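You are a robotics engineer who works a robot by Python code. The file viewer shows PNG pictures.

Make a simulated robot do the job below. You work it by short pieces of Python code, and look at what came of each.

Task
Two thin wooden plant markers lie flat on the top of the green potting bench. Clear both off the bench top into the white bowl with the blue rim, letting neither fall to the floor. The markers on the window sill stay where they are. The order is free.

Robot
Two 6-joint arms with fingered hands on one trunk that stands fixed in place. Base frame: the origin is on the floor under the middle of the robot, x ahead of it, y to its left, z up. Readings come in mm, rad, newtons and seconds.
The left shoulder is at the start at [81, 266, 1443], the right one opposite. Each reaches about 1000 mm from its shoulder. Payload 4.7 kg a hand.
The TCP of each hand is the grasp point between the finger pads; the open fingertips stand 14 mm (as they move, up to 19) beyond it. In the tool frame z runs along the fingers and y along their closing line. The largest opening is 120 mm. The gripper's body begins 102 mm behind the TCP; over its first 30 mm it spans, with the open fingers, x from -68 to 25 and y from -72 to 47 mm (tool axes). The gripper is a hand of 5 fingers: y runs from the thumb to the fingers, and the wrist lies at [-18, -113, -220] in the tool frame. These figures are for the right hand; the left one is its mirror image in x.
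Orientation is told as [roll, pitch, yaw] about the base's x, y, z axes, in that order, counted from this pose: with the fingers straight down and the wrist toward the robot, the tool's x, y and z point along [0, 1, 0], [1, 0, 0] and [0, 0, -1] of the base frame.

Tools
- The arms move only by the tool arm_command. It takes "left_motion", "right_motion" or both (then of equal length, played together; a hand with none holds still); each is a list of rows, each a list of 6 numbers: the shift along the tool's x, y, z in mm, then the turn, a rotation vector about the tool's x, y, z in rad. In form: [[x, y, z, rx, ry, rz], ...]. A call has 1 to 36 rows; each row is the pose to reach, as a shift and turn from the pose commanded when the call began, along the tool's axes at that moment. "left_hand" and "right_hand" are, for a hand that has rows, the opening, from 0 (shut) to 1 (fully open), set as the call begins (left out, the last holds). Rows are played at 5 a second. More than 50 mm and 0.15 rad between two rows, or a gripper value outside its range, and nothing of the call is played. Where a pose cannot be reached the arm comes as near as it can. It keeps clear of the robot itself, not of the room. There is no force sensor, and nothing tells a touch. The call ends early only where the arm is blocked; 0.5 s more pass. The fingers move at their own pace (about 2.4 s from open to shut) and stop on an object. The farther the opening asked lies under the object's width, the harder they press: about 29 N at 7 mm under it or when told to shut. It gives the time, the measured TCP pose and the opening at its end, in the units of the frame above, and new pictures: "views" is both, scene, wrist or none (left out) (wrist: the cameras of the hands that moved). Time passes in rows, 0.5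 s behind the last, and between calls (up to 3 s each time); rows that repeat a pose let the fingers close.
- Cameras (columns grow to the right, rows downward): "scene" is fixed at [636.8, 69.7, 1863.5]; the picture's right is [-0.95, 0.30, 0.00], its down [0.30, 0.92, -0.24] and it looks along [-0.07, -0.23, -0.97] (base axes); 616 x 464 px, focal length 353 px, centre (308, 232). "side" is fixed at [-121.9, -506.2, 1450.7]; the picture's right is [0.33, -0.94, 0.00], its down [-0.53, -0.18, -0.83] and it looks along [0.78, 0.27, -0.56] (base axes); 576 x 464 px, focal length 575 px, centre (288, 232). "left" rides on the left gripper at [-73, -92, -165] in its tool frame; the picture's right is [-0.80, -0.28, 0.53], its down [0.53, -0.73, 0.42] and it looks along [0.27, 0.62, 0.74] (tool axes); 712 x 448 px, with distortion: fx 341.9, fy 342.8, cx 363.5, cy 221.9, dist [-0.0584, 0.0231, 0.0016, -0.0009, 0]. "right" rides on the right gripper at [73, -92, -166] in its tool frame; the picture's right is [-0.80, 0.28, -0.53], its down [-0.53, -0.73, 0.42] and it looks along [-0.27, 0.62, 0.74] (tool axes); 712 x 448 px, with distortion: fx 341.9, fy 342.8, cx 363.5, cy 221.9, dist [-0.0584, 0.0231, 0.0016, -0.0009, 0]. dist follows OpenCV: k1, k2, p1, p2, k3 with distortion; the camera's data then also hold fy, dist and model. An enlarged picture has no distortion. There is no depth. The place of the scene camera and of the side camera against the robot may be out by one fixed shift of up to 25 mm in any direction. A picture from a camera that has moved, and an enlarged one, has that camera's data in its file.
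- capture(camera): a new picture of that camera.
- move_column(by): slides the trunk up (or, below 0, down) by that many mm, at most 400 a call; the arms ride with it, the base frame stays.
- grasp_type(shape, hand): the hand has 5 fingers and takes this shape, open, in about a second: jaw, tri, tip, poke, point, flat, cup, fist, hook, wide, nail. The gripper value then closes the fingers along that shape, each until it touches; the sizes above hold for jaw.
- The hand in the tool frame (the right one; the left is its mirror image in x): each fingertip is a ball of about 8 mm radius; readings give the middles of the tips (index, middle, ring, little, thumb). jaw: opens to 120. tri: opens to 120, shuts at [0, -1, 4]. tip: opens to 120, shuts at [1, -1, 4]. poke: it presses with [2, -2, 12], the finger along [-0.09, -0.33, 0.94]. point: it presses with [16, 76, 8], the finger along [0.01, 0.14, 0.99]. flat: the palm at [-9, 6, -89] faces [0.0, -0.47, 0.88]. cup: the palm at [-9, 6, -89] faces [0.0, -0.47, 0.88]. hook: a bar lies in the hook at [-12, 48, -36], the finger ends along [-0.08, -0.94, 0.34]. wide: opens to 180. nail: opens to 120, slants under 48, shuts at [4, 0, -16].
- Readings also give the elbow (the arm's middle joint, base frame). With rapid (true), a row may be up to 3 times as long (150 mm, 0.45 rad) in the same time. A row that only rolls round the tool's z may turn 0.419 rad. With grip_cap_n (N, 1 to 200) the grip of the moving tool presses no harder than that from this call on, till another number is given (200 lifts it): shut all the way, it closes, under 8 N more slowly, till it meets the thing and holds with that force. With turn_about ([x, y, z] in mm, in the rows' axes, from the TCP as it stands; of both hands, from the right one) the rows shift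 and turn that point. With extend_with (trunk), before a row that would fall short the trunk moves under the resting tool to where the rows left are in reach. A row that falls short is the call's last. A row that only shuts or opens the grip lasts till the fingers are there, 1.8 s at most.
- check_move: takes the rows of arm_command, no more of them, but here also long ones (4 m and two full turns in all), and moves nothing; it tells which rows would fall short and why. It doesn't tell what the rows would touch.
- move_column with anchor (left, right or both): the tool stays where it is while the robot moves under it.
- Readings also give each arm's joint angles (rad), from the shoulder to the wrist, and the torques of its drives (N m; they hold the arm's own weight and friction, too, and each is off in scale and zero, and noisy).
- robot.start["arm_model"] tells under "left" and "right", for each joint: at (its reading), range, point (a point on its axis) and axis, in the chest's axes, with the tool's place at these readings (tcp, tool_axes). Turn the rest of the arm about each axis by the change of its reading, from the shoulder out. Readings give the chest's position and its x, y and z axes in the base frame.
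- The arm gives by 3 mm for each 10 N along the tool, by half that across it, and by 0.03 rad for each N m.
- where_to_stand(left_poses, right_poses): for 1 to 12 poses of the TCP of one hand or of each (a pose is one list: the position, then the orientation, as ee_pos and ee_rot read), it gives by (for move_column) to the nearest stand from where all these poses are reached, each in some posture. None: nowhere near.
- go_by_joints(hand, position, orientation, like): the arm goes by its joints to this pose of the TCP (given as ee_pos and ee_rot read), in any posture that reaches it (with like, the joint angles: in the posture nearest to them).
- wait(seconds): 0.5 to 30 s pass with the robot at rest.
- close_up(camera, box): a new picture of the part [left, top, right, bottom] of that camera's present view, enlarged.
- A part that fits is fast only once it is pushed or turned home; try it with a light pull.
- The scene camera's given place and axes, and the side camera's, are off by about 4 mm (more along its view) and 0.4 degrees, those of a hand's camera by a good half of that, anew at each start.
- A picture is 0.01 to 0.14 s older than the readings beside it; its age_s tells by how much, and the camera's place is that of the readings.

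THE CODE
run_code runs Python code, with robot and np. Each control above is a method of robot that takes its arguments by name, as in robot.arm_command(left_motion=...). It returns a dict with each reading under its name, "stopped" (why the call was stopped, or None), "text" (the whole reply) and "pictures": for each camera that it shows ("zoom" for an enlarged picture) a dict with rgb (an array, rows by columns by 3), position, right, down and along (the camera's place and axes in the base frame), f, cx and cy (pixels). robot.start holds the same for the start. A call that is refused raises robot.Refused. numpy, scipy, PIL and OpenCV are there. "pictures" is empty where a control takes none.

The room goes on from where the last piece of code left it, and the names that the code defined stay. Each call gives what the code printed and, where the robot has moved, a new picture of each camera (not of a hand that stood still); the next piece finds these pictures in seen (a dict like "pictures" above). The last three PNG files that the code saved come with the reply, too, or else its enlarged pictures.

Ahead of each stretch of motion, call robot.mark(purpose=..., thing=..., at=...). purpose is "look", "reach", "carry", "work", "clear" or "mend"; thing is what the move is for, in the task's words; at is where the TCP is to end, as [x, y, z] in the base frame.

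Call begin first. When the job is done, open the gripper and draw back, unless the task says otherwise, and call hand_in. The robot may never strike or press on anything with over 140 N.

Request:
begin()

```text
The code runs in /workdir/runs/start0.
clock: 0.0
left_ee_pos: [728.5, 265.2, 1027.7]
left_ee_rot: [0.001, 0.0, 0.0]
left_finger_gap: 119.4
left_shape: jaw
left_fingertips: [[-6.8, 68.2, 3.8], [12.9, 67.7, 4.9], [33.3, 69.2, -0.5], [51.4, 67.1, -22.1], [0.2, -69.0, 3.7]]
left_joint angles: [0.529, 0.208, 0.0, 1.639, 0.147, -1.501, 0.162]
left_joint torques: [24.25, 7.19, -4.71, 7.56, -0.16, 1.35, 0.33]
left_elbow: [322.7, 333.8, 1094.4]
right_ee_pos: [425.7, -546.7, 1124.8]
right_ee_rot: [0.002, -0.001, 0.002]
right_finger_gap: 119.6
right_shape: jaw
right_fingertips: [[6.0, 68.0, 4.4], [-12.8, 68.1, 4.8], [-32.0, 69.6, -0.1], [-50.9, 67.5, -22.2], [-0.4, -69.3, 2.6]]
right_joint angles: [-0.597, 1.831, 0.0, 2.225, 0.656, -0.511, 1.196]
right_joint torques: [9.06, 10.95, 0.2, 0.2, -0.65, 0.84, -0.19]
right_elbow: [74.5, -682.2, 1536.6]
trunk travel left (down, up): [-917.0, 23.0]
chest position: [4.7, -2.6, 1444.7]
chest axes: [[1.0, 0.0, -0.0032], [0.0, 1.0, 0.0016], [0.0032, -0.0016, 1.0]]
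at 0 s; pictures: scene, right, left, side
```

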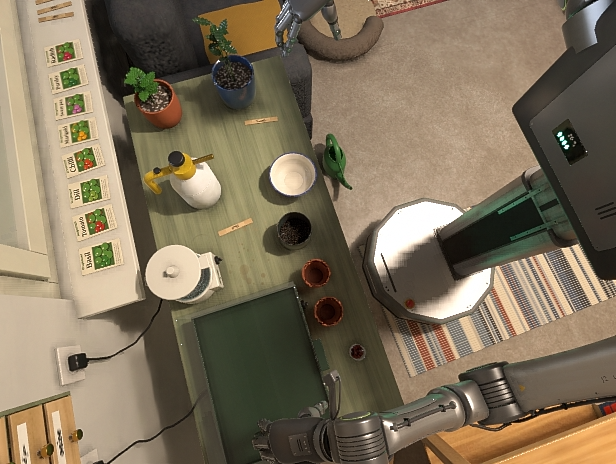

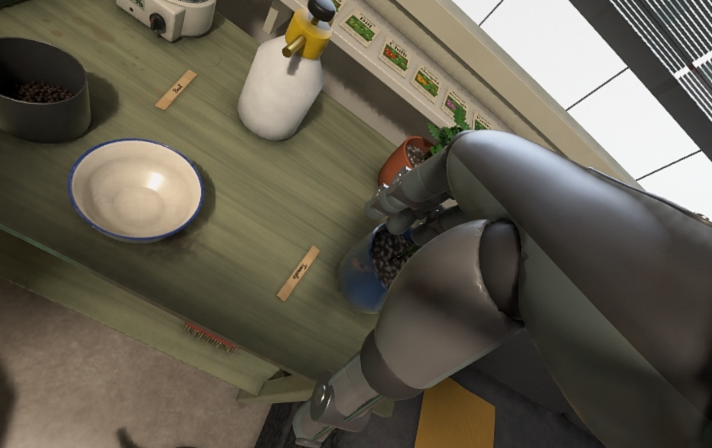

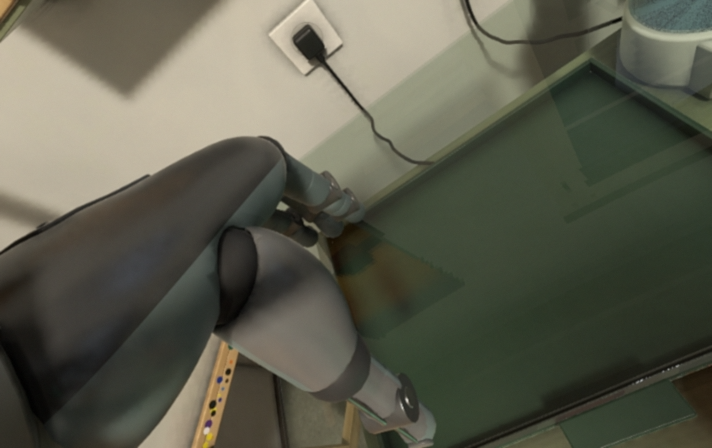

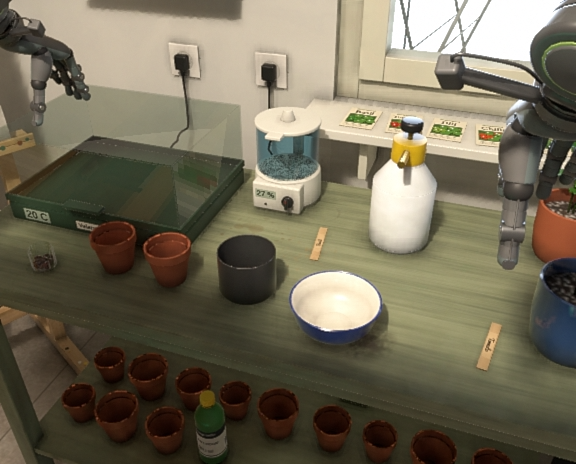

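```python
import numpy as np, cv2
from PIL import Image
print(robot.start.keys())
for k,v in robot.start['pictures'].items():
    print(k,{a:(b if a!='rgb' else b.shape) for a,b in v.items()})
print(robot.start['arm_model'])
Z={}
Z['s1']=robot.close_up(camera='scene',box=[235,95,295,145])['pictures']['zoom']
Z['s2']=robot.close_up(camera='scene',box=[205,200,265,255])['pictures']['zoom']
Z['s3']=robot.close_up(camera='scene',box=[255,140,335,205])['pictures']['zoom']
for k in Z:
    print(k,{a:(b if a!='rgb' else b.shape) for a,b in Z[k].items()})
```

```text
dict_keys(['stopped', 'text', 'clock', 'left_ee_pos', 'left_ee_rot', 'left_finger_gap', 'left_shape', 'left_fingertips', 'left_joint angles', 'left_joint torques', 'left_elbow', 'right_ee_pos', 'right_ee_rot', 'right_finger_gap', 'right_shape', 'right_fingertips', 'right_joint angles', 'right_joint torques', 'right_elbow', 'trunk travel left (down, up)', 'chest position', 'chest axes', 'pictures', 'arm_model'])
scene {'position': array([ 636.8,   69.7, 1863.5]), 'right': array([-0.9524,  0.3047,  0.    ]), 'down': array([ 0.2959,  0.9249, -0.2389]), 'along': array([-0.0728, -0.2275, -0.971 ]), 'f': 352.7, 'cx': 308.0, 'cy': 232.0, 'age_s': 0.083, 'rgb': (464, 616, 3)}
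right {'position': array([ 335.2, -473.8, 1292.1]), 'right': array([ 0.2792, -0.8043,  0.5245]), 'down': array([-0.7331, -0.5314, -0.4246]), 'along': array([ 0.6202, -0.266 , -0.738 ]), 'f': 341.9, 'cx': 363.5, 'cy': 221.9, 'fy': 342.8, 'dist': array([-0.0584,  0.0231,  0.0016, -0.0009,  0.    ]), 'model': 'radial', 'age_s': 0.056, 'rgb': (448, 712, 3)}
left {'position': array([ 637.6,  192.6, 1192.6]), 'right': array([-0.2798, -0.804 , -0.5248]), 'down': array([-0.7327,  0.532 , -0.4244]), 'along': array([ 0.6204,  0.2657, -0.7379]), 'f': 341.9, 'cx': 363.5, 'cy': 221.9, 'fy': 342.8, 'dist': array([-0.0584,  0.0231,  0.0016, -0.0009,  0.    ]), 'model': 'radial', 'age_s': 0.033, 'rgb': (448, 712, 3)}
side {'position': array([-121.9, -506.2, 1450.7]), 'right': array([ 0.3271, -0.945 ,  0.    ]), 'down': array([-0.5285, -0.1829, -0.829 ]), 'along': array([ 0.7834,  0.2712, -0.5593]), 'f': 575.4, 'cx': 288.0, 'cy': 232.0, 'age_s': 0.075, 'rgb': (464, 576, 3)}
{'left': {'at': [0.52918, 0.20769, 0.0, 1.63939, 0.14731, -1.50151, 0.16214], 'range': [[-1.15192, 2.96706], [-0.40143, 2.56563], [0.0, 0.0], [0.03491, 2.51327], [-2.86234, 2.86234], [-2.00713, 2.00713], [-3.00197, 3.00197]], 'point': [[65.4, 193.5, -3.8], [76.6, 268.2, -0.9], [141.4, 289.3, -109.4], [320.3, 333.7, -346.9], [424.6, 322.0, -316.6], [607.6, 286.7, -196.4], [640.9, 286.6, -240.1]], 'axis': [[0.0009, -0.9558, -0.294], [0.8617, -0.1484, 0.4853], [0.0, 0.0, 0.0], [-0.0458, -0.9751, -0.2169], [-0.825, 0.1594, -0.5422], [-0.128, -0.9872, -0.0953], [-0.6062, 0.0018, 0.7953]], 'slides': [False, False, False, False, False, False, False], 'tcp': [722.2, 268.3, -416.0], 'tool_axes': [[-0.0004, 1.0, -0.0026], [1.0, 0.0004, 0.0055], [0.0055, -0.0026, -1.0]]}, 'right': {'at': [-0.59778, 1.83085, 0.0, 2.22582, 0.65659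, -0.51173, 1.19625], 'range': [[-1.15192, 2.96706], [-0.40143, 2.56563], [0.0, 0.0], [0.03491, 2.51327], [-2.86234, 2.86234], [-2.00713, 2.00713], [-3.00197, 3.00197]], 'point': [[65.4, -189.0, -3.2], [52.8, -263.4, 0.6], [49.8, -386.9, 34.6], [69.7, -680.4, 96.5], [155.4, -661.0, 31.7], [304.2, -560.2, -98.1], [337.6, -560.3, -141.9]], 'axis': [[-0.001, -0.9549, 0.297], [-0.8283, 0.1672, 0.5347], [0.0, 0.0, 0.0], [0.5598, 0.2072, 0.8023], [0.6711, 0.4546, -0.5856], [0.7401, -0.3647, 0.565], [0.6063, -0.0016, -0.7952]], 'slides': [False, False, False, False, False, False, False], 'tcp': [418.9, -542.8, -317.8], 'tool_axes': [[0.0, 1.0, -0.002], [1.0, 0.0, 0.0056], [0.0056, -0.002, -1.0]]}}
s1 {'position': array([ 636.8,   69.7, 1863.5]), 'right': array([-0.9524,  0.3047,  0.    ]), 'down': array([ 0.2959,  0.9249, -0.2389]), 'along': array([-0.0728, -0.2275, -0.971 ]), 'f': 3273.2, 'cx': 707.0, 'cy': 1271.4, 'age_s': 0.083, 'rgb': (464, 616, 3)}
s2 {'position': array([ 636.8,   69.7, 1863.5]), 'right': array([-0.9524,  0.3047,  0.    ]), 'down': array([ 0.2959,  0.9249, -0.2389]), 'along': array([-0.0728, -0.2275, -0.971 ]), 'f': 2975.6, 'cx': 923.9, 'cy': 270.0, 'age_s': 0.083, 'rgb': (464, 616, 3)}
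s3 {'position': array([ 636.8,   69.7, 1863.5]), 'right': array([-0.9524,  0.3047,  0.    ]), 'down': array([ 0.2959,  0.9249, -0.2389]), 'along': array([-0.0728, -0.2275, -0.971 ]), 'f': 2517.8, 'cx': 400.8, 'cy': 656.7, 'age_s': 0.083, 'rgb': (464, 616, 3)}
at 0 s; pictures: 002_zoom.png, 003_zoom.png, 004_zoom.png
```

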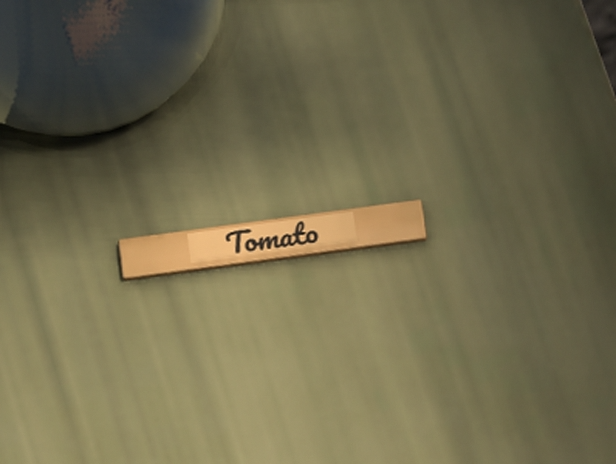

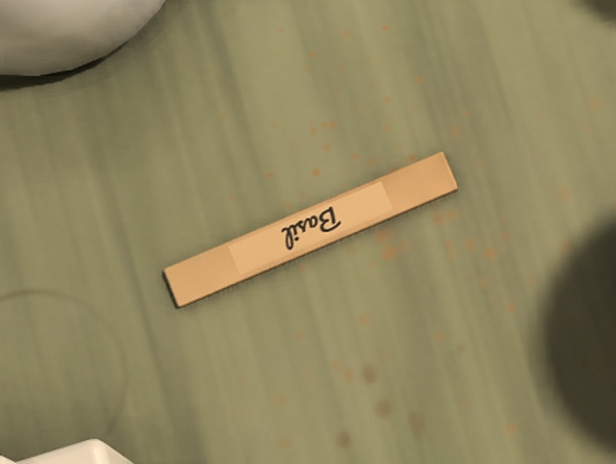

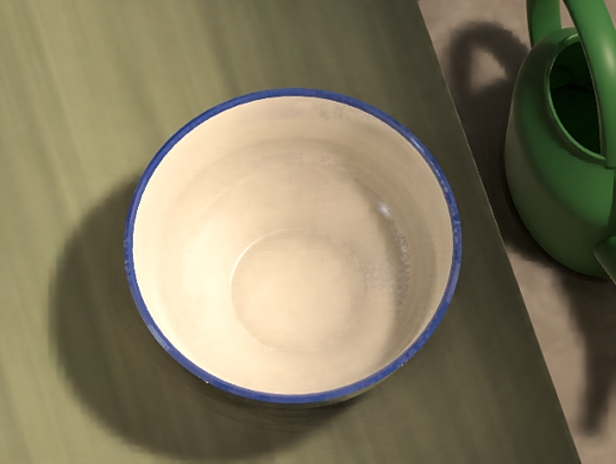

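```python
Z['d1']=robot.close_up(camera='side',box=[450,310,530,380])['pictures']['zoom']
Z['d2']=robot.close_up(camera='side',box=[285,215,355,270])['pictures']['zoom']
Z['d3']=robot.close_up(camera='side',box=[275,260,395,355])['pictures']['zoom']
for k in ['d1','d2','d3']:
    print(k,{a:(b if a!='rgb' else b.shape) for a,b in Z[k].items()})
```

```text
d1 {'position': array([-121.9, -506.2, 1450.7]), 'right': array([ 0.3271, -0.945 ,  0.    ]), 'down': array([-0.5285, -0.1829, -0.829 ]), 'along': array([ 0.7834,  0.2712, -0.5593]), 'f': 3813.9, 'cx': -1051.0, 'cy': -517.0, 'age_s': 0.075, 'rgb': (464, 576, 3)}
d2 {'position': array([-121.9, -506.2, 1450.7]), 'right': array([ 0.3271, -0.945 ,  0.    ]), 'down': array([-0.5285, -0.1829, -0.829 ]), 'along': array([ 0.7834,  0.2712, -0.5593]), 'f': 4734.5, 'cx': 24.7, 'cy': 145.6, 'age_s': 0.075, 'rgb': (464, 576, 3)}
d3 {'position': array([-121.9, -506.2, 1450.7]), 'right': array([ 0.3271, -0.945 ,  0.    ]), 'down': array([-0.5285, -0.1829, -0.829 ]), 'along': array([ 0.7834,  0.2712, -0.5593]), 'f': 2761.8, 'cx': 62.4, 'cy': -130.4, 'age_s': 0.075, 'rgb': (464, 576, 3)}
at 0 s; pictures: 005_zoom.png, 006_zoom.png, 007_zoom.png
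```

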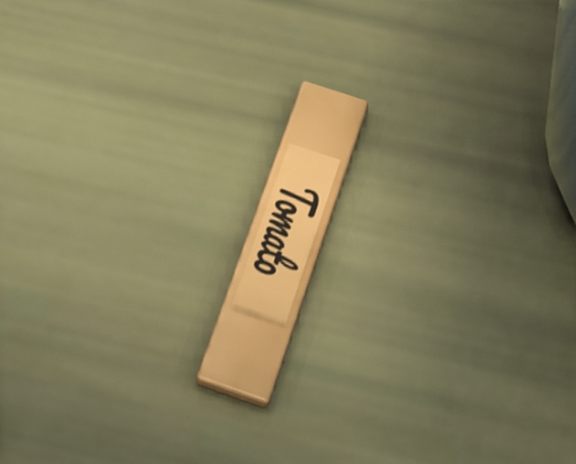

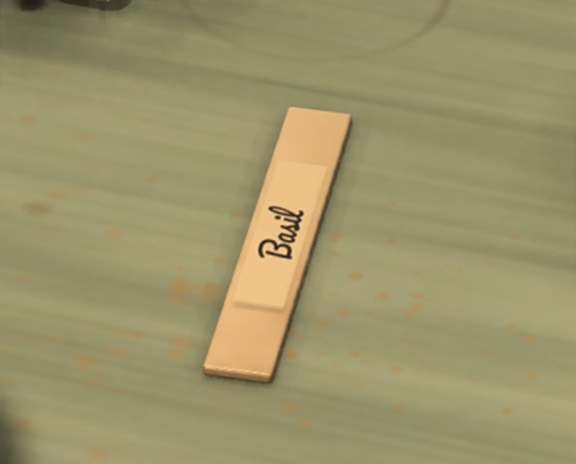

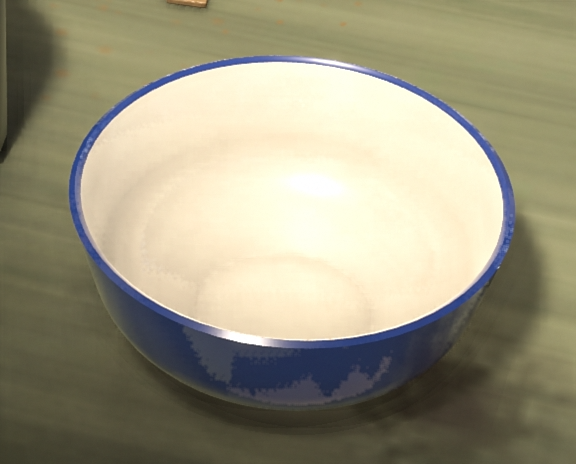

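```python
Z['r1']=robot.close_up(camera='right',box=[245,235,355,310])['pictures']['zoom']
Z['r2']=robot.close_up(camera='right',box=[130,60,225,120])['pictures']['zoom']
Z['r3']=robot.close_up(camera='right',box=[45,125,230,250])['pictures']['zoom']
for k in ['r1','r2','r3']:
    print(k,{a:(b if a!='rgb' else b.shape) for a,b in Z[k].items()})
```

```text
r1 {'position': array([ 335.2, -473.8, 1292.1]), 'right': array([ 0.2792, -0.8043,  0.5245]), 'down': array([-0.7331, -0.5314, -0.4246]), 'along': array([ 0.6202, -0.266 , -0.738 ]), 'f': 2032.9, 'cx': 736.5, 'cy': -77.6, 'age_s': 0.056, 'rgb': (449, 712, 3)}
r2 {'position': array([ 335.2, -473.8, 1292.1]), 'right': array([ 0.2792, -0.8043,  0.5245]), 'down': array([-0.7331, -0.5314, -0.4246]), 'along': array([ 0.6202, -0.266 , -0.738 ]), 'f': 2408.0, 'cx': 1697.6, 'cy': 1175.8, 'age_s': 0.056, 'rgb': (449, 712, 3)}
r3 {'position': array([ 335.2, -473.8, 1292.1]), 'right': array([ 0.2792, -0.8043,  0.5245]), 'down': array([-0.7331, -0.5314, -0.4246]), 'along': array([ 0.6202, -0.266 , -0.738 ]), 'f': 1188.9, 'cx': 1162.8, 'cy': 349.9, 'age_s': 0.056, 'rgb': (449, 712, 3)}
at 0 s; pictures: 008_zoom.png, 009_zoom.png, 010_zoom.png
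```

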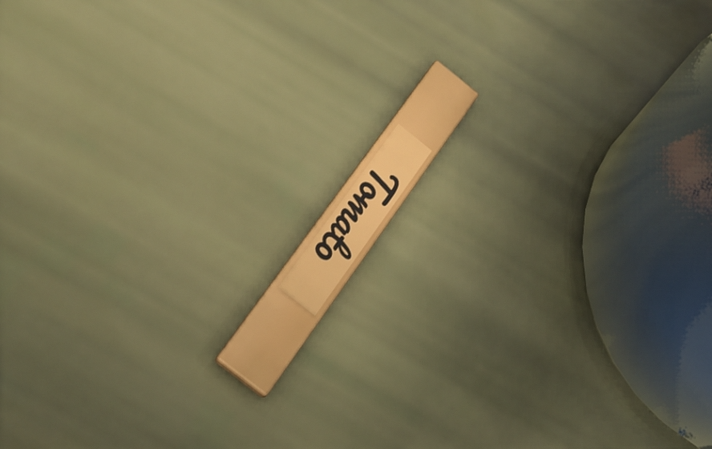

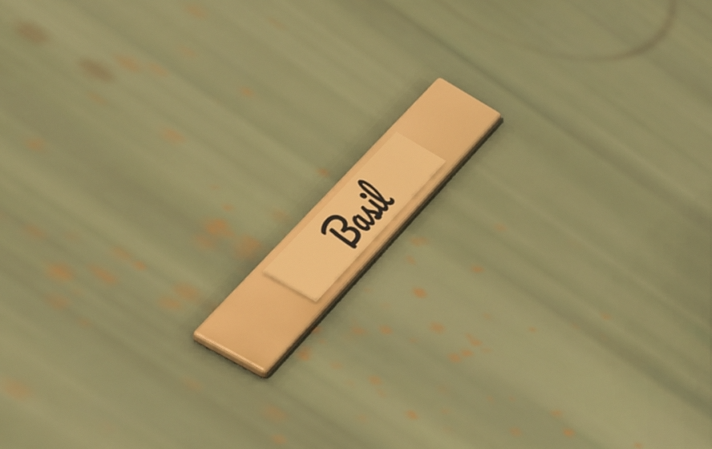

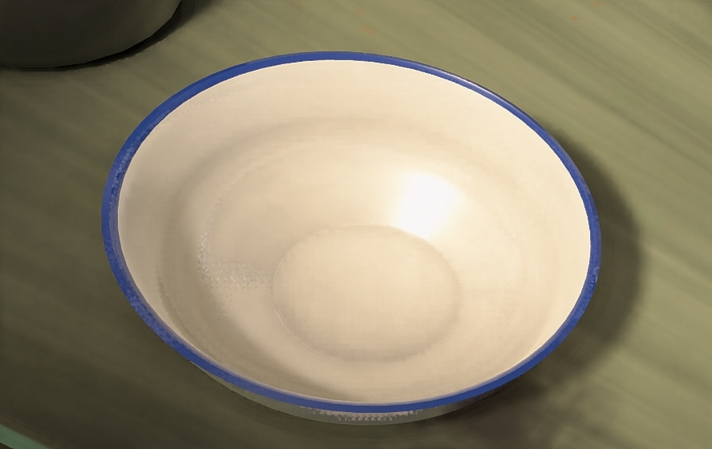

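```python
def ray(p,u,v):
    if 'dist' in p:
        K=np.array([[p['f'],0,p['cx']],[0,p['fy'],p['cy']],[0,0,1]])
        x,y=cv2.undistortPoints(np.array([[[u,v]]],float),K,p['dist'])[0,0]
    else:
        x=(u-p['cx'])/p['f'];y=(v-p['cy'])/p['f']
    d=p['along']+x*p['right']+y*p['down']
    return np.array(p['position'],float),d/np.linalg.norm(d)
def tri(rs):
    A=np.zeros((3,3));b=np.zeros(3)
    for o,d in rs:
        M=np.eye(3)-np.outer(d,d);A+=M;b+=M@o
    P=np.linalg.solve(A,b)
    return P,[round(float(np.linalg.norm(np.cross(P-o,d))),1) for o,d in rs]
def onz(p,u,v,z):
    o,d=ray(p,u,v);return o+d*(z-o[2])/d[2]
def proj(p,P):
    q=np.array(P,float)-p['position'];x=q@p['right']/(q@p['along']);y=q@p['down']/(q@p['along'])
    if 'dist' in p:
        k1,k2,p1,p2,k3=p['dist'];r2=x*x+y*y;g=1+k1*r2+k2*r2*r2
        x,y=x*g+2*p1*x*y+p2*(r2+2*x*x),y*g+p1*(r2+2*y*y)+2*p2*x*y
        return np.array([p['cx']+p['f']*x,p['cy']+p['fy']*y])
    return np.array([p['cx']+p['f']*x,p['cy']+p['f']*y])
np.set_printoptions(precision=1,suppress=True)
obs={'T':{'s1':[(119,240),(123,279),(426,238),(421,200)],'d1':[(367,101),(304,82),(197,378),(268,401)],'r1':[(478,94),(437,61),(218,358),(264,394)]},
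'B':{'s2':[(164,271),(178,307),(457,188),(443,152)],'d2':[(351,115),(290,107),(205,368),(271,376)],'r2':[(501,116),(440,78),(194,335),(267,373)]}}
for m,o in obs.items():
    ks=list(o)
    for combo in [ks,ks[:2],[ks[0],ks[2]],ks[1:]]:
        Ps=[]
        for i in range(4):
            P,e=tri([ray(Z[k],*o[k][i]) for k in combo]);Ps.append(P)
        Ps=np.array(Ps)
        print(m,combo,Ps.mean(0),e,'L',np.linalg.norm(Ps[0]+Ps[1]-Ps[2]-Ps[3])/2,'W',np.linalg.norm(Ps[0]+Ps[3]-Ps[2]-Ps[1])/2)
        if len(combo)==3: print(Ps)
```

```text
T ['s1', 'd1', 'r1'] [ 588.5 -587.3  804.4] [4.3, 5.2, 9.0] L 110.00351786208094 W 15.168545899754468
[[ 641.4 -603.7  804.3]
 [ 644.1 -588.8  803.6]
 [ 535.5 -570.8  804.6]
 [ 533.  -585.8  804.9]]
T ['s1', 'd1'] [ 589.8 -592.5  803.3] [0.1, 0.1] L 110.11562770465389 W 15.325970725154086
T ['s1', 'r1'] [ 587.2 -581.8  811.4] [5.9, 5.9] L 109.7181540562114 W 14.827138493976666
T ['d1', 'r1'] [ 590.2 -586.2  800.2] [7.0, 7.0] L 111.16532475955843 W 15.222759785085485
B ['s2', 'd2', 'r2'] [ 764.3 -258.9  807. ] [3.1, 4.7, 6.8] L 109.86885600982558 W 15.125146319106172
[[ 819.7 -260.2  806.5]
 [ 818.  -245.3  806.9]
 [ 708.9 -257.5  807.3]
 [ 710.5 -272.6  807.5]]
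B ['s2', 'd2'] [ 767.6 -262.4  803.7] [0.4, 0.4] L 110.26042718285332 W 15.096442381402085
B ['s2', 'r2'] [ 763.2 -256.4  810.1] [4.5, 4.5] L 109.6387793733985 W 15.039139028631672
B ['d2', 'r2'] [ 742.7 -265.6  824.6] [4.9, 4.9] L 97.73800956610644 W 14.662495008552737
at 0 s; pictures: none, as the robot has not moved
```

```python
from scipy.optimize import least_squares
PP={}
A=np.zeros((3,3));b=np.zeros(3);RR=[]
for m,o in obs.items():
    ks=list(o);PP[m]=[]
    for i in range(4):
        P,e=tri([ray(Z[k],*o[k][i]) for k in ks[:2]]);PP[m].append(P)
        oo,d=ray(Z[ks[2]],*o[ks[2]][i]);M=np.eye(3)-np.outer(d,d);A+=M;b+=M@(oo-P);RR.append((P,oo,d))
    PP[m]=np.array(PP[m])
sh=np.linalg.solve(A,b);print('shift',sh,[round(float(np.linalg.norm(np.cross(P+sh-oo,d))),1) for P,oo,d in RR])
for m in PP: 
    Q=PP[m]+sh;ax=Q[0]+Q[1]-Q[2]-Q[3];print(m,Q.mean(0),np.degrees(np.arctan2(ax[1],ax[0])));print(Q)
# bowl rim
def bluepts(p):
    im=p['rgb'].astype(int);m=(im[...,2]>im[...,0]+35)&(im[...,2]>im[...,1]+25)
    return m
rim={'s3':[(128,250),(295,93),(457,240),(300,398),(175,138),(410,138),(410,358),(175,355)],
'd3':[(75,195),(280,59),(509,215),(300,343),(130,103),(440,103),(450,306),(140,300)],
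'r3':[(110,220),(340,55),(596,240),(380,408),(190,92),(500,102),(540,360),(180,348)]}
def f(x):
    r=[]
    for k,pts in rim.items():
        for u,v in pts:
            s=np.zeros(3) if k[0]=='r' else sh
            P=onz(Z[k],u,v,x[2]-s[2])+s
            r.append(np.hypot(*(P[:2]-x[:2]))-x[3])
    return r
s=least_squares(f,[580,-330,860,70]);print(s.x,np.array(s.fun))
```

```text
shift [-1.  12.9 -3.2] [0.5, 0.5, 0.1, 0.7, 0.4, 0.3, 0.4, 0.8]
T [ 588.7 -579.6  800.1] -9.27568006822506
[[ 641.7 -595.9  800.4]
 [ 644.5 -581.   799.6]
 [ 535.7 -563.1  799.9]
 [ 533.1 -578.3  800.4]]
B [ 766.5 -249.4  800.5] 6.404480634231359
[[ 822.2 -250.8  800.3]
 [ 820.5 -235.8  800.6]
 [ 711.1 -248.   800.3]
 [ 712.4 -263.1  800.7]]
[ 549.4 -339.2  858.1   70.5] [-0.3 -0.3 -0.2 -0.8  0.4 -0.3  1.5 -0.1 -0.2  0.1 -0.3 -0.8 -1.2  0.4
 -0.4  0.9 -0.2  0.7  0.1 -0.4  0.2 -0.2  1.2  0.2]
at 0 s; pictures: none, as the robot has not moved
```

```python
Z['s4']=robot.close_up(camera='scene',box=[180,0,350,130])['pictures']['zoom']
Z['d4']=robot.close_up(camera='side',box=[400,140,576,380])['pictures']['zoom']
Z['s5']=robot.close_up(camera='scene',box=[130,130,330,290])['pictures']['zoom']
for k in ['s4','d4','s5']:
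    print(k,{a:(b if a!='rgb' else b.shape) for a,b in Z[k].items() if a in('f','cx','cy')})
```

```text
s4 {'f': 1258.9, 'cx': 461.5, 'cy': 828.1}
d4 {'f': 1112.4, 'cx': 19.2, 'cy': 177.9}
s5 {'f': 1022.9, 'cx': 534.2, 'cy': 295.8}
at 0 s; pictures: 011_zoom.png, 012_zoom.png, 013_zoom.png
```

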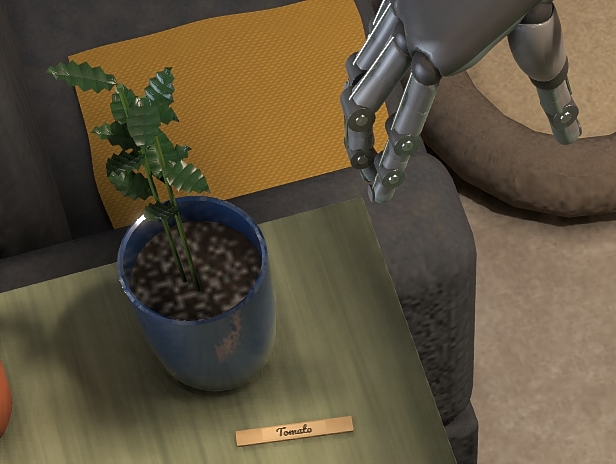

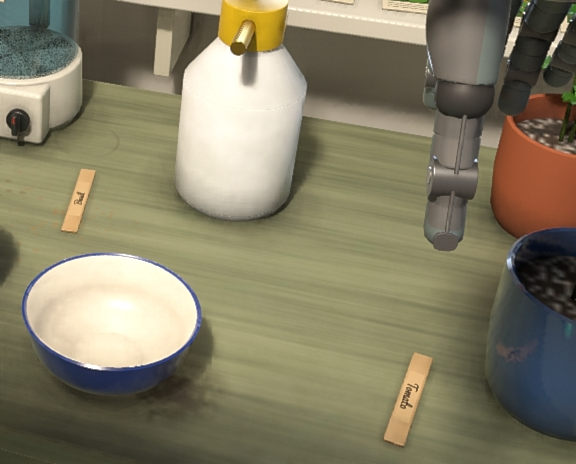

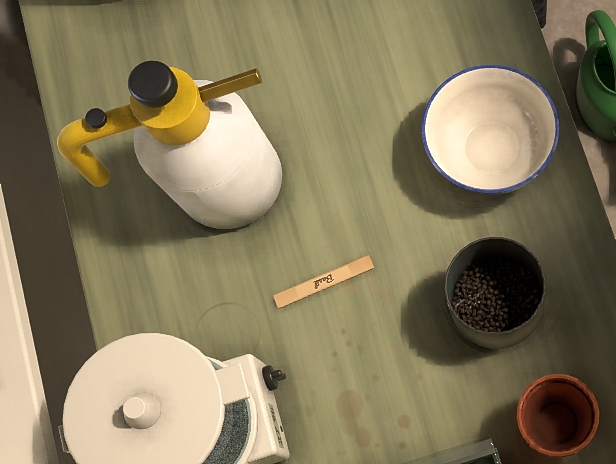

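```python
Z['d5']=robot.close_up(camera='side',box=[200,90,460,320])['pictures']['zoom']
Z['s6']=robot.close_up(camera='scene',box=[110,140,370,360])['pictures']['zoom']
Z['d6']=robot.close_up(camera='side',box=[0,0,300,300])['pictures']['zoom']
for k in ['d5','s6','d6']:
    print(k,{a:(b if a!='rgb' else b.shape) for a,b in Z[k].items() if a in('f','cx','cy')})
```

```text
d5 {'f': 1160.7, 'cx': 203.3, 'cy': 286.5}
s6 {'f': 743.9, 'cx': 451.4, 'cy': 194.0}
d6 {'f': 889.9, 'cx': 445.4, 'cy': 358.8}
at 0 s; pictures: 014_zoom.png, 015_zoom.png, 016_zoom.png
```

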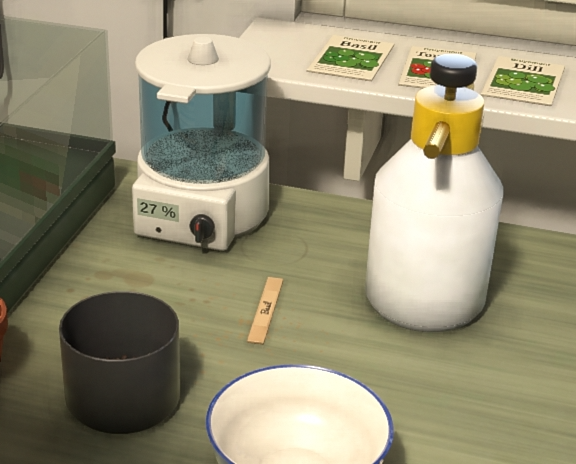

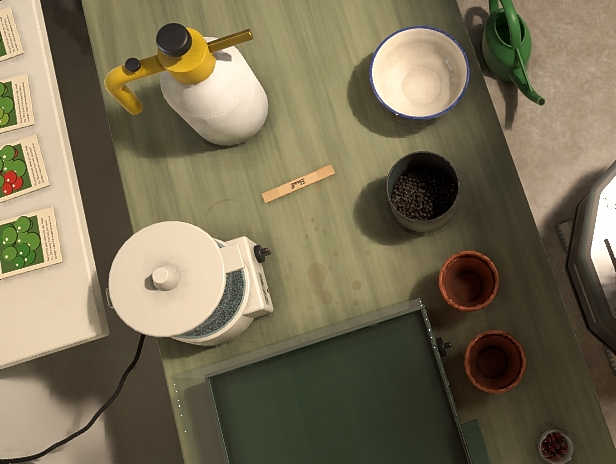

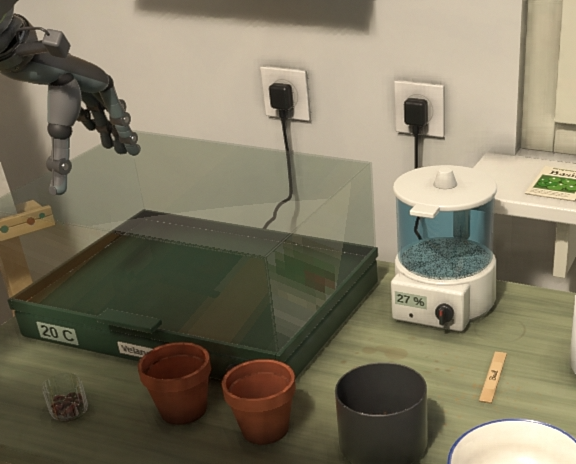

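```python
def t2(a,pa,b,pb):
    P,e=tri([ray(Z[a],*pa),ray(Z[b],*pb)]);return P+sh,e
print('sprayer top',t2('s6',(173,38),'d5',(454,61)))
print('nozzle tip',t2('s6',(251,35),'d5',(431,153)))
print('humid knob',t2('s6',(162,275),'d5',(203,43)))
print('humid spout',t2('s6',(243,256),'d5',(172,98)))
print('humid dial',t2('s6',(268,252),'d5',(201,230)))
print('black pot',t2('s6',(423,186),'d5',(120,325)))
print('tray corner near',t2('s6',(422,301),'d6',(281,358)))
print('tray corner far',t2('s6',(208,378),'d6',(376,250)))
for n,uv in [('lid far top',(373,163)),('lid near top',(283,258))]:
    o,d=ray(Z['d6'],*uv);o=o+sh
    print(n,[o+d*(z-o[2])/d[2] for z in (950,980,1000,1020)])
# blue pot rim from scene + side
rp={'s4':[(119,262),(190,198),(267,250),(200,323),(140,217),(245,212),(250,303),(140,306)],'d4':[(508,268),(520,240),(560,231),(520,298),(560,322)]}
def f(x):
    return [np.hypot(*((onz(Z[k],u,v,x[2]-sh[2])+sh)[:2]-x[:2]))-x[3] for k in rp for u,v in rp[k]]
s=least_squares(f,[650,-680,920,65]);print('blue pot',s.x,s.fun)
for uv in [(50,68),(120,85),(165,70),(207,190),(95,130),(110,180)]:
    print(uv,[onz(Z['s4'],*uv,z)+sh for z in (1000,1050,1100,1150)])
from scipy.spatial.transform import Rotation as Rot
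R0=np.array([[0,1,0],[1,0,0],[0,0,-1]],float).T
def Rof(rpy): return Rot.from_euler('xyz',rpy).as_matrix()@R0
for hand,pos,yaws in [('right',[589,-580,805],[80.7,-99.3]),('right',[766,-249,805],[96.4,-83.6]),('left',[766,-249,805],[96.4,-83.6]),('right',[549,-339,870],[90,45,0,-45,-90]),('left',[549,-339,870],[-90,-45,0])]:
    for y in yaws:
        r=robot.where_to_stand(**{hand+'_poses':[pos+[0,0,np.radians(y)]]});print(hand,pos,y,r['text'])
```

```text
sprayer top (array([ 831.3, -390. , 1049.5]), [1.1, 1.1])
nozzle tip (array([ 748.2, -390.6, 1002.4]), [0.2, 0.2])
humid knob (array([ 921.9, -130.5,  996.8]), [0.7, 0.7])
humid spout (array([ 831.9, -129.4,  975.3]), [1.6, 1.6])
humid dial (array([ 828.9, -158.6,  834.9]), [2.7, 2.7])
black pot (array([ 595.9, -170.3,  878.9]), [0.6, 0.6])
tray corner near (array([642.5, -22.7, 857.1]), [1.1, 1.1])
tray corner far (array([942. , -15.4, 853.4]), [2.2, 2.2])
lid far top [array([1029.5,   19.3,  950. ]), array([960. , -11.6, 980. ]), array([ 913.6,  -32.2, 1000. ]), array([ 867.3,  -52.8, 1020. ])]
lid near top [array([714.7,   3.1, 950. ]), array([664.1, -26.8, 980. ]), array([ 630.5,  -46.8, 1000. ]), array([ 596.8,  -66.7, 1020. ])]
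blue pot [ 631.1 -692.9  916.    65.1] [ 0.4 -0.8 -1.7 -2.7  1.8 -0.4  0.3 -1.6 -0.1  1.4 -0.2  3.7 -0.1]
(50, 68) [array([ 698.3, -842.2,  996.8]), array([ 694.7, -788.7, 1046.8]), array([ 691.1, -735.1, 1096.8]), array([ 687.4, -681.6, 1146.8])]
(120, 85) [array([ 647.1, -808. ,  996.8]), array([ 646.5, -756.5, 1046.8]), array([ 645.8, -704.9, 1096.8]), array([ 645.1, -653.3, 1146.8])]
(165, 70) [array([ 607.9, -811.2,  996.8]), array([ 609.5, -759.5, 1046.8]), array([ 611.2, -707.7, 1096.8]), array([ 612.8, -656. , 1146.8])]
(207, 190) [array([ 605. , -687.4,  996.8]), array([ 606.8, -642.8, 1046.8]), array([ 608.6, -598.2, 1096.8]), array([ 610.4, -553.6, 1146.8])]
(95, 130) [array([ 677.4, -771.1,  996.8]), array([ 675. , -721.7, 1046.8]), array([ 672.5, -672.3, 1096.8]), array([ 670.1, -622.8, 1146.8])]
(110, 180) [array([ 677.3, -720.5,  996.8]), array([ 674.9, -674. , 1046.8]), array([ 672.5, -627.5, 1096.8]), array([ 670.1, -581. , 1146.8])]
right [589, -580, 805] 80.7 by: -400.0
right [589, -580, 805] -99.3 by: -100.0
right [766, -249, 805] 96.4 by: None
right [766, -249, 805] -83.6 by: None
left [766, -249, 805] 96.4 by: None
left [766, -249, 805] -83.6 by: None
right [549, -339, 870] 90 by: -100.0
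right [549, -339, 870] 45 by: 0.0
right [549, -339, 870] 0 by: 0.0
right [549, -339, 870] -45 by: 0.0
right [549, -339, 870] -90 by: 0.0
left [549, -339, 870] -90 by: None
left [549, -339, 870] -45 by: None
left [549, -339, 870] 0 by: None
at 0 s; pictures: scene, side
```

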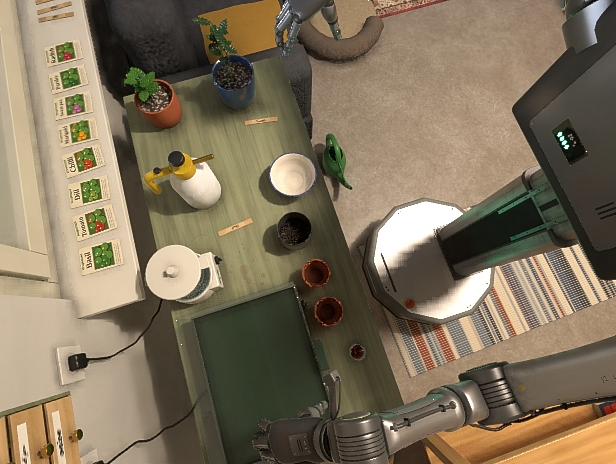

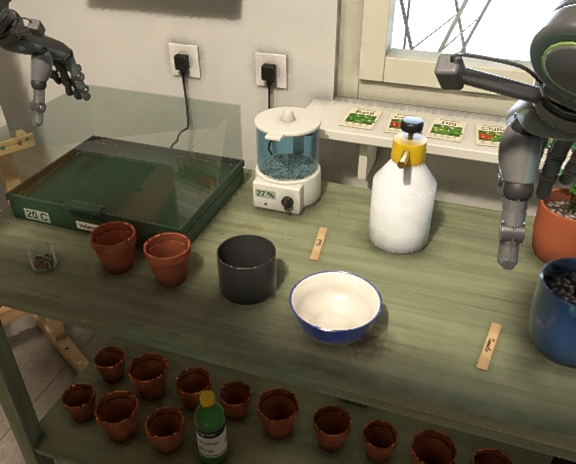

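```python
AM=robot.start['arm_model']
CH=np.array(robot.start['chest position']);CA=np.array(robot.start['chest axes']).T
def fk(hand,q,dz=0,full=False):
    m=AM[hand];R=np.eye(3);t=np.zeros(3);pts=[]
    for i in range(7):
        p=np.array(m['point'][i]);a=np.array(m['axis'][i]);pts.append(R@p+t)
        if np.linalg.norm(a)<.5: continue
        Ri=Rot.from_rotvec(a/np.linalg.norm(a)*(q[i]-m['at'][i])).as_matrix()
        t=t+R@(p-Ri@p);R=R@Ri
    P=CA@(R@np.array(m['tcp'])+t)+CH+[0,0,dz];RR=CA@R@np.array(m['tool_axes']).T
    if full: return P,RR,np.array([CA@p+CH+[0,0,dz] for p in pts])
    return P,RR
idx=[0,1,3,4,5,6]
def ik(hand,P,R,q0,dz=0):
    rg=np.array(AM[hand]['range'])[idx]
    def ex(x):
        q=np.zeros(7);q[idx]=x;return q
    def f(x):
        p,r=fk(hand,ex(x),dz);return np.r_[p-P,200*Rot.from_matrix(r@R.T).as_rotvec()]
    s=least_squares(f,np.clip(np.array(q0)[idx],rg[:,0]+1e-3,rg[:,1]-1e-3),bounds=(rg[:,0],rg[:,1]),max_nfev=60)
    return ex(s.x),np.linalg.norm(s.fun)
for h in ['left','right']: print(fk(h,AM[h]['at'],0,True))
rng=np.random.default_rng(0)
def sols(hand,P,R,dz,n=8):
    rg=np.array(AM[hand]['range']);out=[];best=1e9
    for k in range(n):
        q0=AM[hand]['at'] if k==0 else rng.uniform(rg[:,0],rg[:,1])
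        q,e=ik(hand,np.array(P,float),R,q0,dz);best=min(best,e)
        if e<1 and not any(np.abs(q-o).max()<.05 for o in out): out.append(q)
    return out,best
np.set_printoptions(precision=2,suppress=True)
import time;t0=time.time()
for hand,pos,y in [('right',[589,-580,805],-99.3),('right',[589,-580,805],80.7),('right',[766,-249,805],-83.6),('right',[766,-249,805],96.4),('left',[766,-249,805],-83.6)]:
    for dz in [0,-100,-200,-300,-400]:
        o,b=sols(hand,pos,Rof([0,0,np.radians(y)]),dz,5)
        print(hand,pos,y,dz,round(b,1),[(q,fk(hand,q,dz,True)[2][3].round()) for q in o])
print(time.time()-t0)
```

```text
(array([ 725.6,  266.4, 1026.8]), array([[-0.,  1.,  0.],
       [ 1.,  0., -0.],
       [-0.,  0., -1.]]), array([[  70.1,  190.9, 1441. ],
       [  81.3,  265.6, 1444. ],
       [ 145.7,  286.9, 1335.3],
       [ 323.9,  331.7, 1097.3],
       [ 428.3,  319.9, 1127.3],
       [ 611.7,  284.4, 1246.8],
       [ 644.8,  284.4, 1203. ]]))
(array([ 422.6, -544.9, 1124.7]), array([[-0.,  1.,  0.],
       [ 1., -0., -0.],
       [-0.,  0., -1.]]), array([[  70.1, -191.6, 1441. ],
       [  57.5, -266. , 1444.7],
       [  54.6, -389.6, 1478.5],
       [  74.7, -683.2, 1539.9],
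       [ 160.2, -663.7, 1474.8],
       [ 308.6, -562.6, 1344.7],
       [ 341.8, -562.7, 1300.8]]))
right [589, -580, 805] -99.3 0 0.0 [(array([ 0.4 ,  0.41,  0.  ,  1.03, -0.24, -1.52,  1.7 ]), array([ 272., -422., 1094.]))]
right [589, -580, 805] -99.3 -100 0.0 [(array([ 0.38,  0.48,  0.  ,  1.34, -0.18, -1.79,  1.61]), array([ 263., -452., 1003.]))]
right [589, -580, 805] -99.3 -200 5.8 []
right [589, -580, 805] -99.3 -300 50.0 []
right [589, -580, 805] -99.3 -400 75.7 []
right [589, -580, 805] 80.7 0 18.3 []
right [589, -580, 805] 80.7 -100 0.0 [(array([ 0.56,  0.76,  0.  ,  0.64, -1.84,  1.6 ,  1.23]), array([ 312., -538., 1107.]))]
right [589, -580, 805] 80.7 -200 0.0 [(array([ 0.51,  0.87,  0.  ,  0.96, -1.72,  1.71,  1.5 ]), array([ 284., -574., 1026.]))]
right [589, -580, 805] 80.7 -300 0.0 [(array([ 0.54,  0.98,  0.  ,  1.12,  1.54, -1.8 , -1.46]), array([ 280., -601.,  966.]))]
right [589, -580, 805] 80.7 -400 0.0 [(array([ 0.63,  1.07,  0.  ,  1.19,  1.64, -1.89, -1.32]), array([ 290., -618.,  915.])), (array([ 0.63,  1.07,  0.  ,  1.19, -1.5 ,  1.89,  1.82]), array([ 290., -618.,  915.]))]
right [766, -249, 805] -83.6 0 19.8 []
right [766, -249, 805] -83.6 -100 0.0 [(array([ 0.88, -0.01,  0.  ,  0.64, -0.54, -1.57,  1.72]), array([ 422., -209., 1087.]))]
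right [766, -249, 805] -83.6 -200 0.0 [(array([ 0.87,  0.  ,  0.  ,  0.97, -0.56, -1.83,  1.54]), array([ 420., -216.,  984.]))]
right [766, -249, 805] -83.6 -300 6.5 []
right [766, -249, 805] -83.6 -400 46.4 []
right [766, -249, 805] 96.4 0 49.7 []
right [766, -249, 805] 96.4 -100 18.4 []
right [766, -249, 805] 96.4 -200 0.0 [(array([ 1.04,  0.33,  0.  ,  0.45, -2.19,  1.62,  1.4 ]), array([ 474., -333., 1076.])), (array([ 1.04,  0.33,  0.  ,  0.45,  0.95, -1.62, -1.74]), array([ 474., -333., 1076.]))]
right [766, -249, 805] 96.4 -300 0.0 [(array([ 1.04,  0.38,  0.  ,  0.76,  1.01, -1.81, -1.51]), array([ 472., -352.,  981.])), (array([ 1.04,  0.38,  0.  ,  0.76, -2.13,  1.81,  1.63]), array([ 472., -352.,  981.]))]
right [766, -249, 805] 96.4 -400 0.0 [(array([ 1.12,  0.43,  0.  ,  0.85, -2.06,  1.94,  1.78]), array([ 486., -361.,  921.]))]
left [766, -249, 805] -83.6 0 109.4 []
left [766, -249, 805] -83.6 -100 71.2 []
left [766, -249, 805] -83.6 -200 44.1 []
left [766, -249, 805] -83.6 -300 27.1 []
left [766, -249, 805] -83.6 -400 19.2 []
9.775374412536621
at 0 s; pictures: none, as the robot has not moved
```

```python
def rows_from(P0,Rs,poses):
    out=[]
    for P,R in poses:
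        out.append(list(map(float,np.r_[Rs.T@(np.array(P,float)-P0),Rot.from_matrix(Rs.T@R).as_rotvec()])))
    return out
P0=np.array(robot.start['right_ee_pos']);Rs=Rof(robot.start['right_ee_rot'])
d=np.radians
print(robot.check_move(right_motion=rows_from(P0,Rs,[([560,-540,950],Rof([0,0,d(-99.3)])),([589,-580,805],Rof([0,0,d(-99.3)]))]))['text'])
print(robot.check_move(right_motion=rows_from(P0,Rs,[([560,-340,950],Rof([0,0,d(-83.6)])),([700,-260,900],Rof([0,0,d(-83.6)])),([766,-249,805],Rof([0,0,d(-83.6)]))]))['text'])
for x in [720,730,740,750,766]:
    y=-249+(x-766)*np.tan(d(6.4))
    for yaw in (-83.6,96.4):
        print(x,yaw,[robot.where_to_stand(right_poses=[[x,y,z,0,0,d(yaw)]])['text'] for z in (790,805,850)])
```

```text
every row is in reach
right fingertips at the last pose, as now bent (base frame): [[583.0, -648.0, 802.0], [563.0, -645.0, 801.0], [544.0, -642.0, 806.0], [526.0, -637.0, 828.0], [599.0, -512.0, 803.0]]
right hand would fall short: row 3 (row 3: the arm is stretched; short by 30.0 mm and 0.0 rad; the last pose is in reach with the trunk moved by -50.0 mm; with extend_with the robot looks for a place from which the rows are in reach)
right fingertips at the last pose, as now bent (base frame): [[779.0, -316.0, 801.0], [760.0, -318.0, 800.0], [740.0, -321.0, 805.0], [722.0, -321.0, 827.0], [758.0, -180.0, 802.0]]
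720 -83.6 ['by: -200.0', 'by: -200.0', 'by: -100.0']
720 96.4 ['by: -400.0', 'by: -400.0', 'by: -300.0']
730 -83.6 ['by: -200.0', 'by: -200.0', 'by: -200.0']
730 96.4 ['by: -400.0', 'by: -400.0', 'by: -300.0']
740 -83.6 ['by: -200.0', 'by: -200.0', 'by: -200.0']
740 96.4 ['by: None', 'by: None', 'by: None']
750 -83.6 ['by: -200.0', 'by: -200.0', 'by: -200.0']
750 96.4 ['by: None', 'by: None', 'by: None']
766 -83.6 ['by: -300.0', 'by: None', 'by: -200.0']
766 96.4 ['by: None', 'by: None', 'by: None']
at 0 s; pictures: scene, side
```

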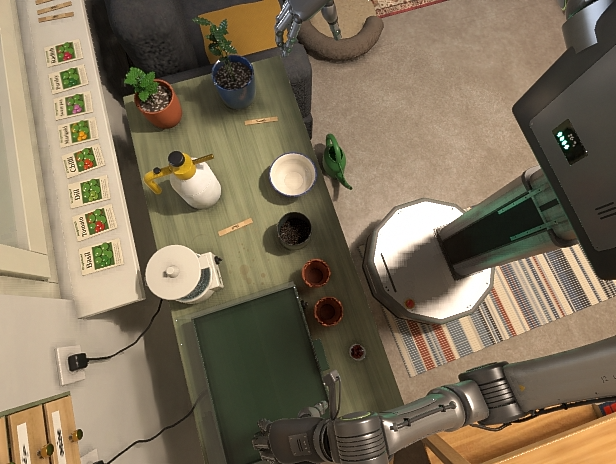

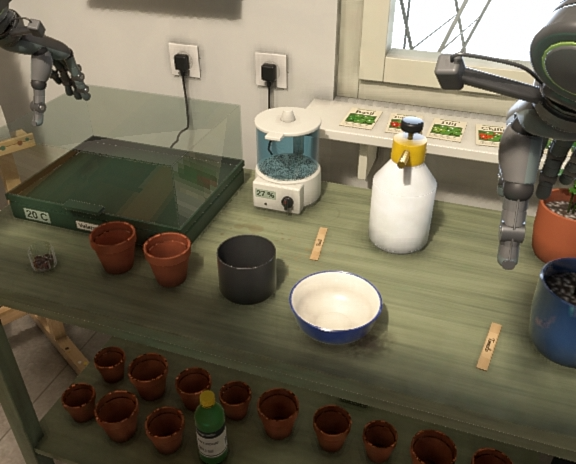

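```python
q0=np.array([0.4,0.41,0,1.03,-0.24,-1.52,1.7])
for dz in (-60,-80,-100,-120):
    print('dz',dz, 'left',ik('left',*fk('left',AM['left']['at']),AM['left']['at'],dz))
    for pos,y in [([570,-577,785],-99.3),([560,-560,900],-99.3),([549,-339,900],-90),([549,-339,900],-60),([549,-339,830],-90),([735,-253,785],-83.6),([735,-253,900],-83.6)]:
        q,e=ik('right',np.array(pos,float),Rof([0,0,d(y)]),q0,dz);print('  ',pos,y,q,round(e,1),fk('right',q,dz,True)[2][3].round())
Z['d7']=robot.close_up(camera='side',box=[400,0,576,200])['pictures']['zoom']
Z['s7']=robot.close_up(camera='scene',box=[230,350,400,464])['pictures']['zoom']
for k in ['d7','s7']:
    print(k,{a:(b if a!='rgb' else b.shape) for a,b in Z[k].items() if a in('f','cx','cy')})
print(proj(Z['d7'],robot.start['pictures']['right']['position']-sh),proj(Z['s7'],robot.start['pictures']['left']['position']-sh))
```

```text
dz -60 left (array([ 0.6 ,  0.25,  0.  ,  1.72,  0.18, -1.64,  0.19]), np.float64(3.27195202203221e-13))
   [570, -577, 785] -99.3 [ 0.33  0.43  0.    1.25 -0.22 -1.67  1.66] 0.0 [ 245. -437. 1027.]
   [560, -560, 900] -99.3 [ 0.33  0.51  0.    1.59 -0.16 -2.    1.58] 0.0 [ 244. -464. 1040.]
   [549, -339, 900] -90 [ 0.3  -0.02  0.    1.8  -0.75 -2.01  1.3 ] 5.5 [ 229. -249.  982.]
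   [549, -339, 900] -60 [ 0.2   0.01  0.    1.96 -0.56 -1.79  0.88] 0.0 [ 187. -269.  968.]
   [549, -339, 830] -90 [ 0.26 -0.02  0.    1.64 -0.69 -1.88  1.43] 0.0 [ 213. -251.  976.]
   [735, -253, 785] -83.6 [ 0.8  -0.03  0.    0.62 -0.58 -1.48  1.78] 0.0 [ 398. -209. 1100.]
   [735, -253, 900] -83.6 [ 0.76 -0.02  0.    1.05 -0.6  -1.8   1.55] 0.0 [ 387. -216. 1087.]
dz -80 left (array([ 0.62,  0.26,  0.  ,  1.73,  0.2 , -1.69,  0.21]), np.float64(1.293975937127439e-13))
   [570, -577, 785] -99.3 [ 0.33  0.45  0.    1.31 -0.2  -1.72  1.64] 0.0 [ 244. -443. 1009.]
   [560, -560, 900] -99.3 [ 0.33  0.53  0.    1.63 -0.15 -2.01  1.57] 8.3 [ 242. -472. 1024.]
   [549, -339, 900] -90 [ 0.3  -0.04  0.    1.85 -0.8  -2.01  1.26] 12.8 [ 229. -243.  962.]
   [549, -339, 900] -60 [ 0.22  0.02  0.    2.   -0.56 -1.85  0.85] 0.0 [ 197. -271.  951.]
   [549, -339, 830] -90 [ 0.28 -0.02  0.    1.69 -0.7  -1.92  1.39] 0.0 [ 218. -252.  958.]
   [735, -253, 785] -83.6 [ 0.78 -0.03  0.    0.73 -0.58 -1.55  1.72] 0.0 [ 391. -211. 1072.]
   [735, -253, 900] -83.6 [ 0.77 -0.02  0.    1.1  -0.6  -1.85  1.51] 0.0 [ 390. -216. 1069.]
dz -100 left (array([ 0.65,  0.27,  0.  ,  1.75,  0.21, -1.73,  0.22]), np.float64(2.6054352678599465e-13))
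   [570, -577, 785] -99.3 [ 0.33  0.47  0.    1.36 -0.19 -1.77  1.63] 0.0 [ 244. -449.  992.]
   [560, -560, 900] -99.3 [ 0.32  0.55  0.    1.68 -0.12 -2.01  1.57] 18.2 [ 238. -482. 1009.]
   [549, -339, 900] -90 [ 0.31 -0.05  0.    1.89 -0.84 -2.01  1.21] 19.7 [ 230. -236.  943.]
   [549, -339, 900] -60 [ 0.25  0.03  0.    2.04 -0.57 -1.9   0.83] 0.0 [ 208. -275.  935.]
   [549, -339, 830] -90 [ 0.29 -0.02  0.    1.74 -0.71 -1.97  1.36] 0.0 [ 224. -253.  940.]
   [735, -253, 785] -83.6 [ 0.76 -0.03  0.    0.82 -0.59 -1.61  1.68] 0.0 [ 388. -213. 1048.]
   [735, -253, 900] -83.6 [ 0.78 -0.02  0.    1.14 -0.61 -1.89  1.48] 0.0 [ 393. -217. 1053.]
dz -120 left (array([ 0.68,  0.29,  0.  ,  1.77,  0.23, -1.77,  0.23]), np.float64(3.427547915088124e-13))
   [570, -577, 785] -99.3 [ 0.33  0.48  0.    1.41 -0.18 -1.82  1.61] 0.0 [ 245. -455.  976.]
   [560, -560, 900] -99.3 [ 0.32  0.58  0.    1.72 -0.08 -2.01  1.57] 27.8 [ 235. -493.  994.]
   [549, -339, 900] -90 [ 0.32 -0.07  0.    1.93 -0.89 -2.01  1.16] 26.2 [ 232. -228.  925.]
   [549, -339, 900] -60 [ 0.28  0.04  0.    2.07 -0.57 -1.96  0.8 ] 0.0 [ 220. -278.  919.]
   [549, -339, 830] -90 [ 0.3  -0.01  0.    1.78 -0.73 -2.01  1.32] 1.7 [ 229. -252.  922.]
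   [735, -253, 785] -83.6 [ 0.75 -0.03  0.    0.89 -0.59 -1.67  1.64] 0.0 [ 386. -214. 1026.]
   [735, -253, 900] -83.6 [ 0.79 -0.01  0.    1.18 -0.61 -1.93  1.45] 0.0 [ 397. -218. 1037.]
d7 {'f': 1334.9, 'cx': -92.2, 'cy': 538.2}
s7 {'f': 1278.1, 'cx': 282.6, 'cy': -376.7}
[296.86 192.34] [347.75 160.14]
at 0 s; pictures: 065_zoom.png, 066_zoom.png
```

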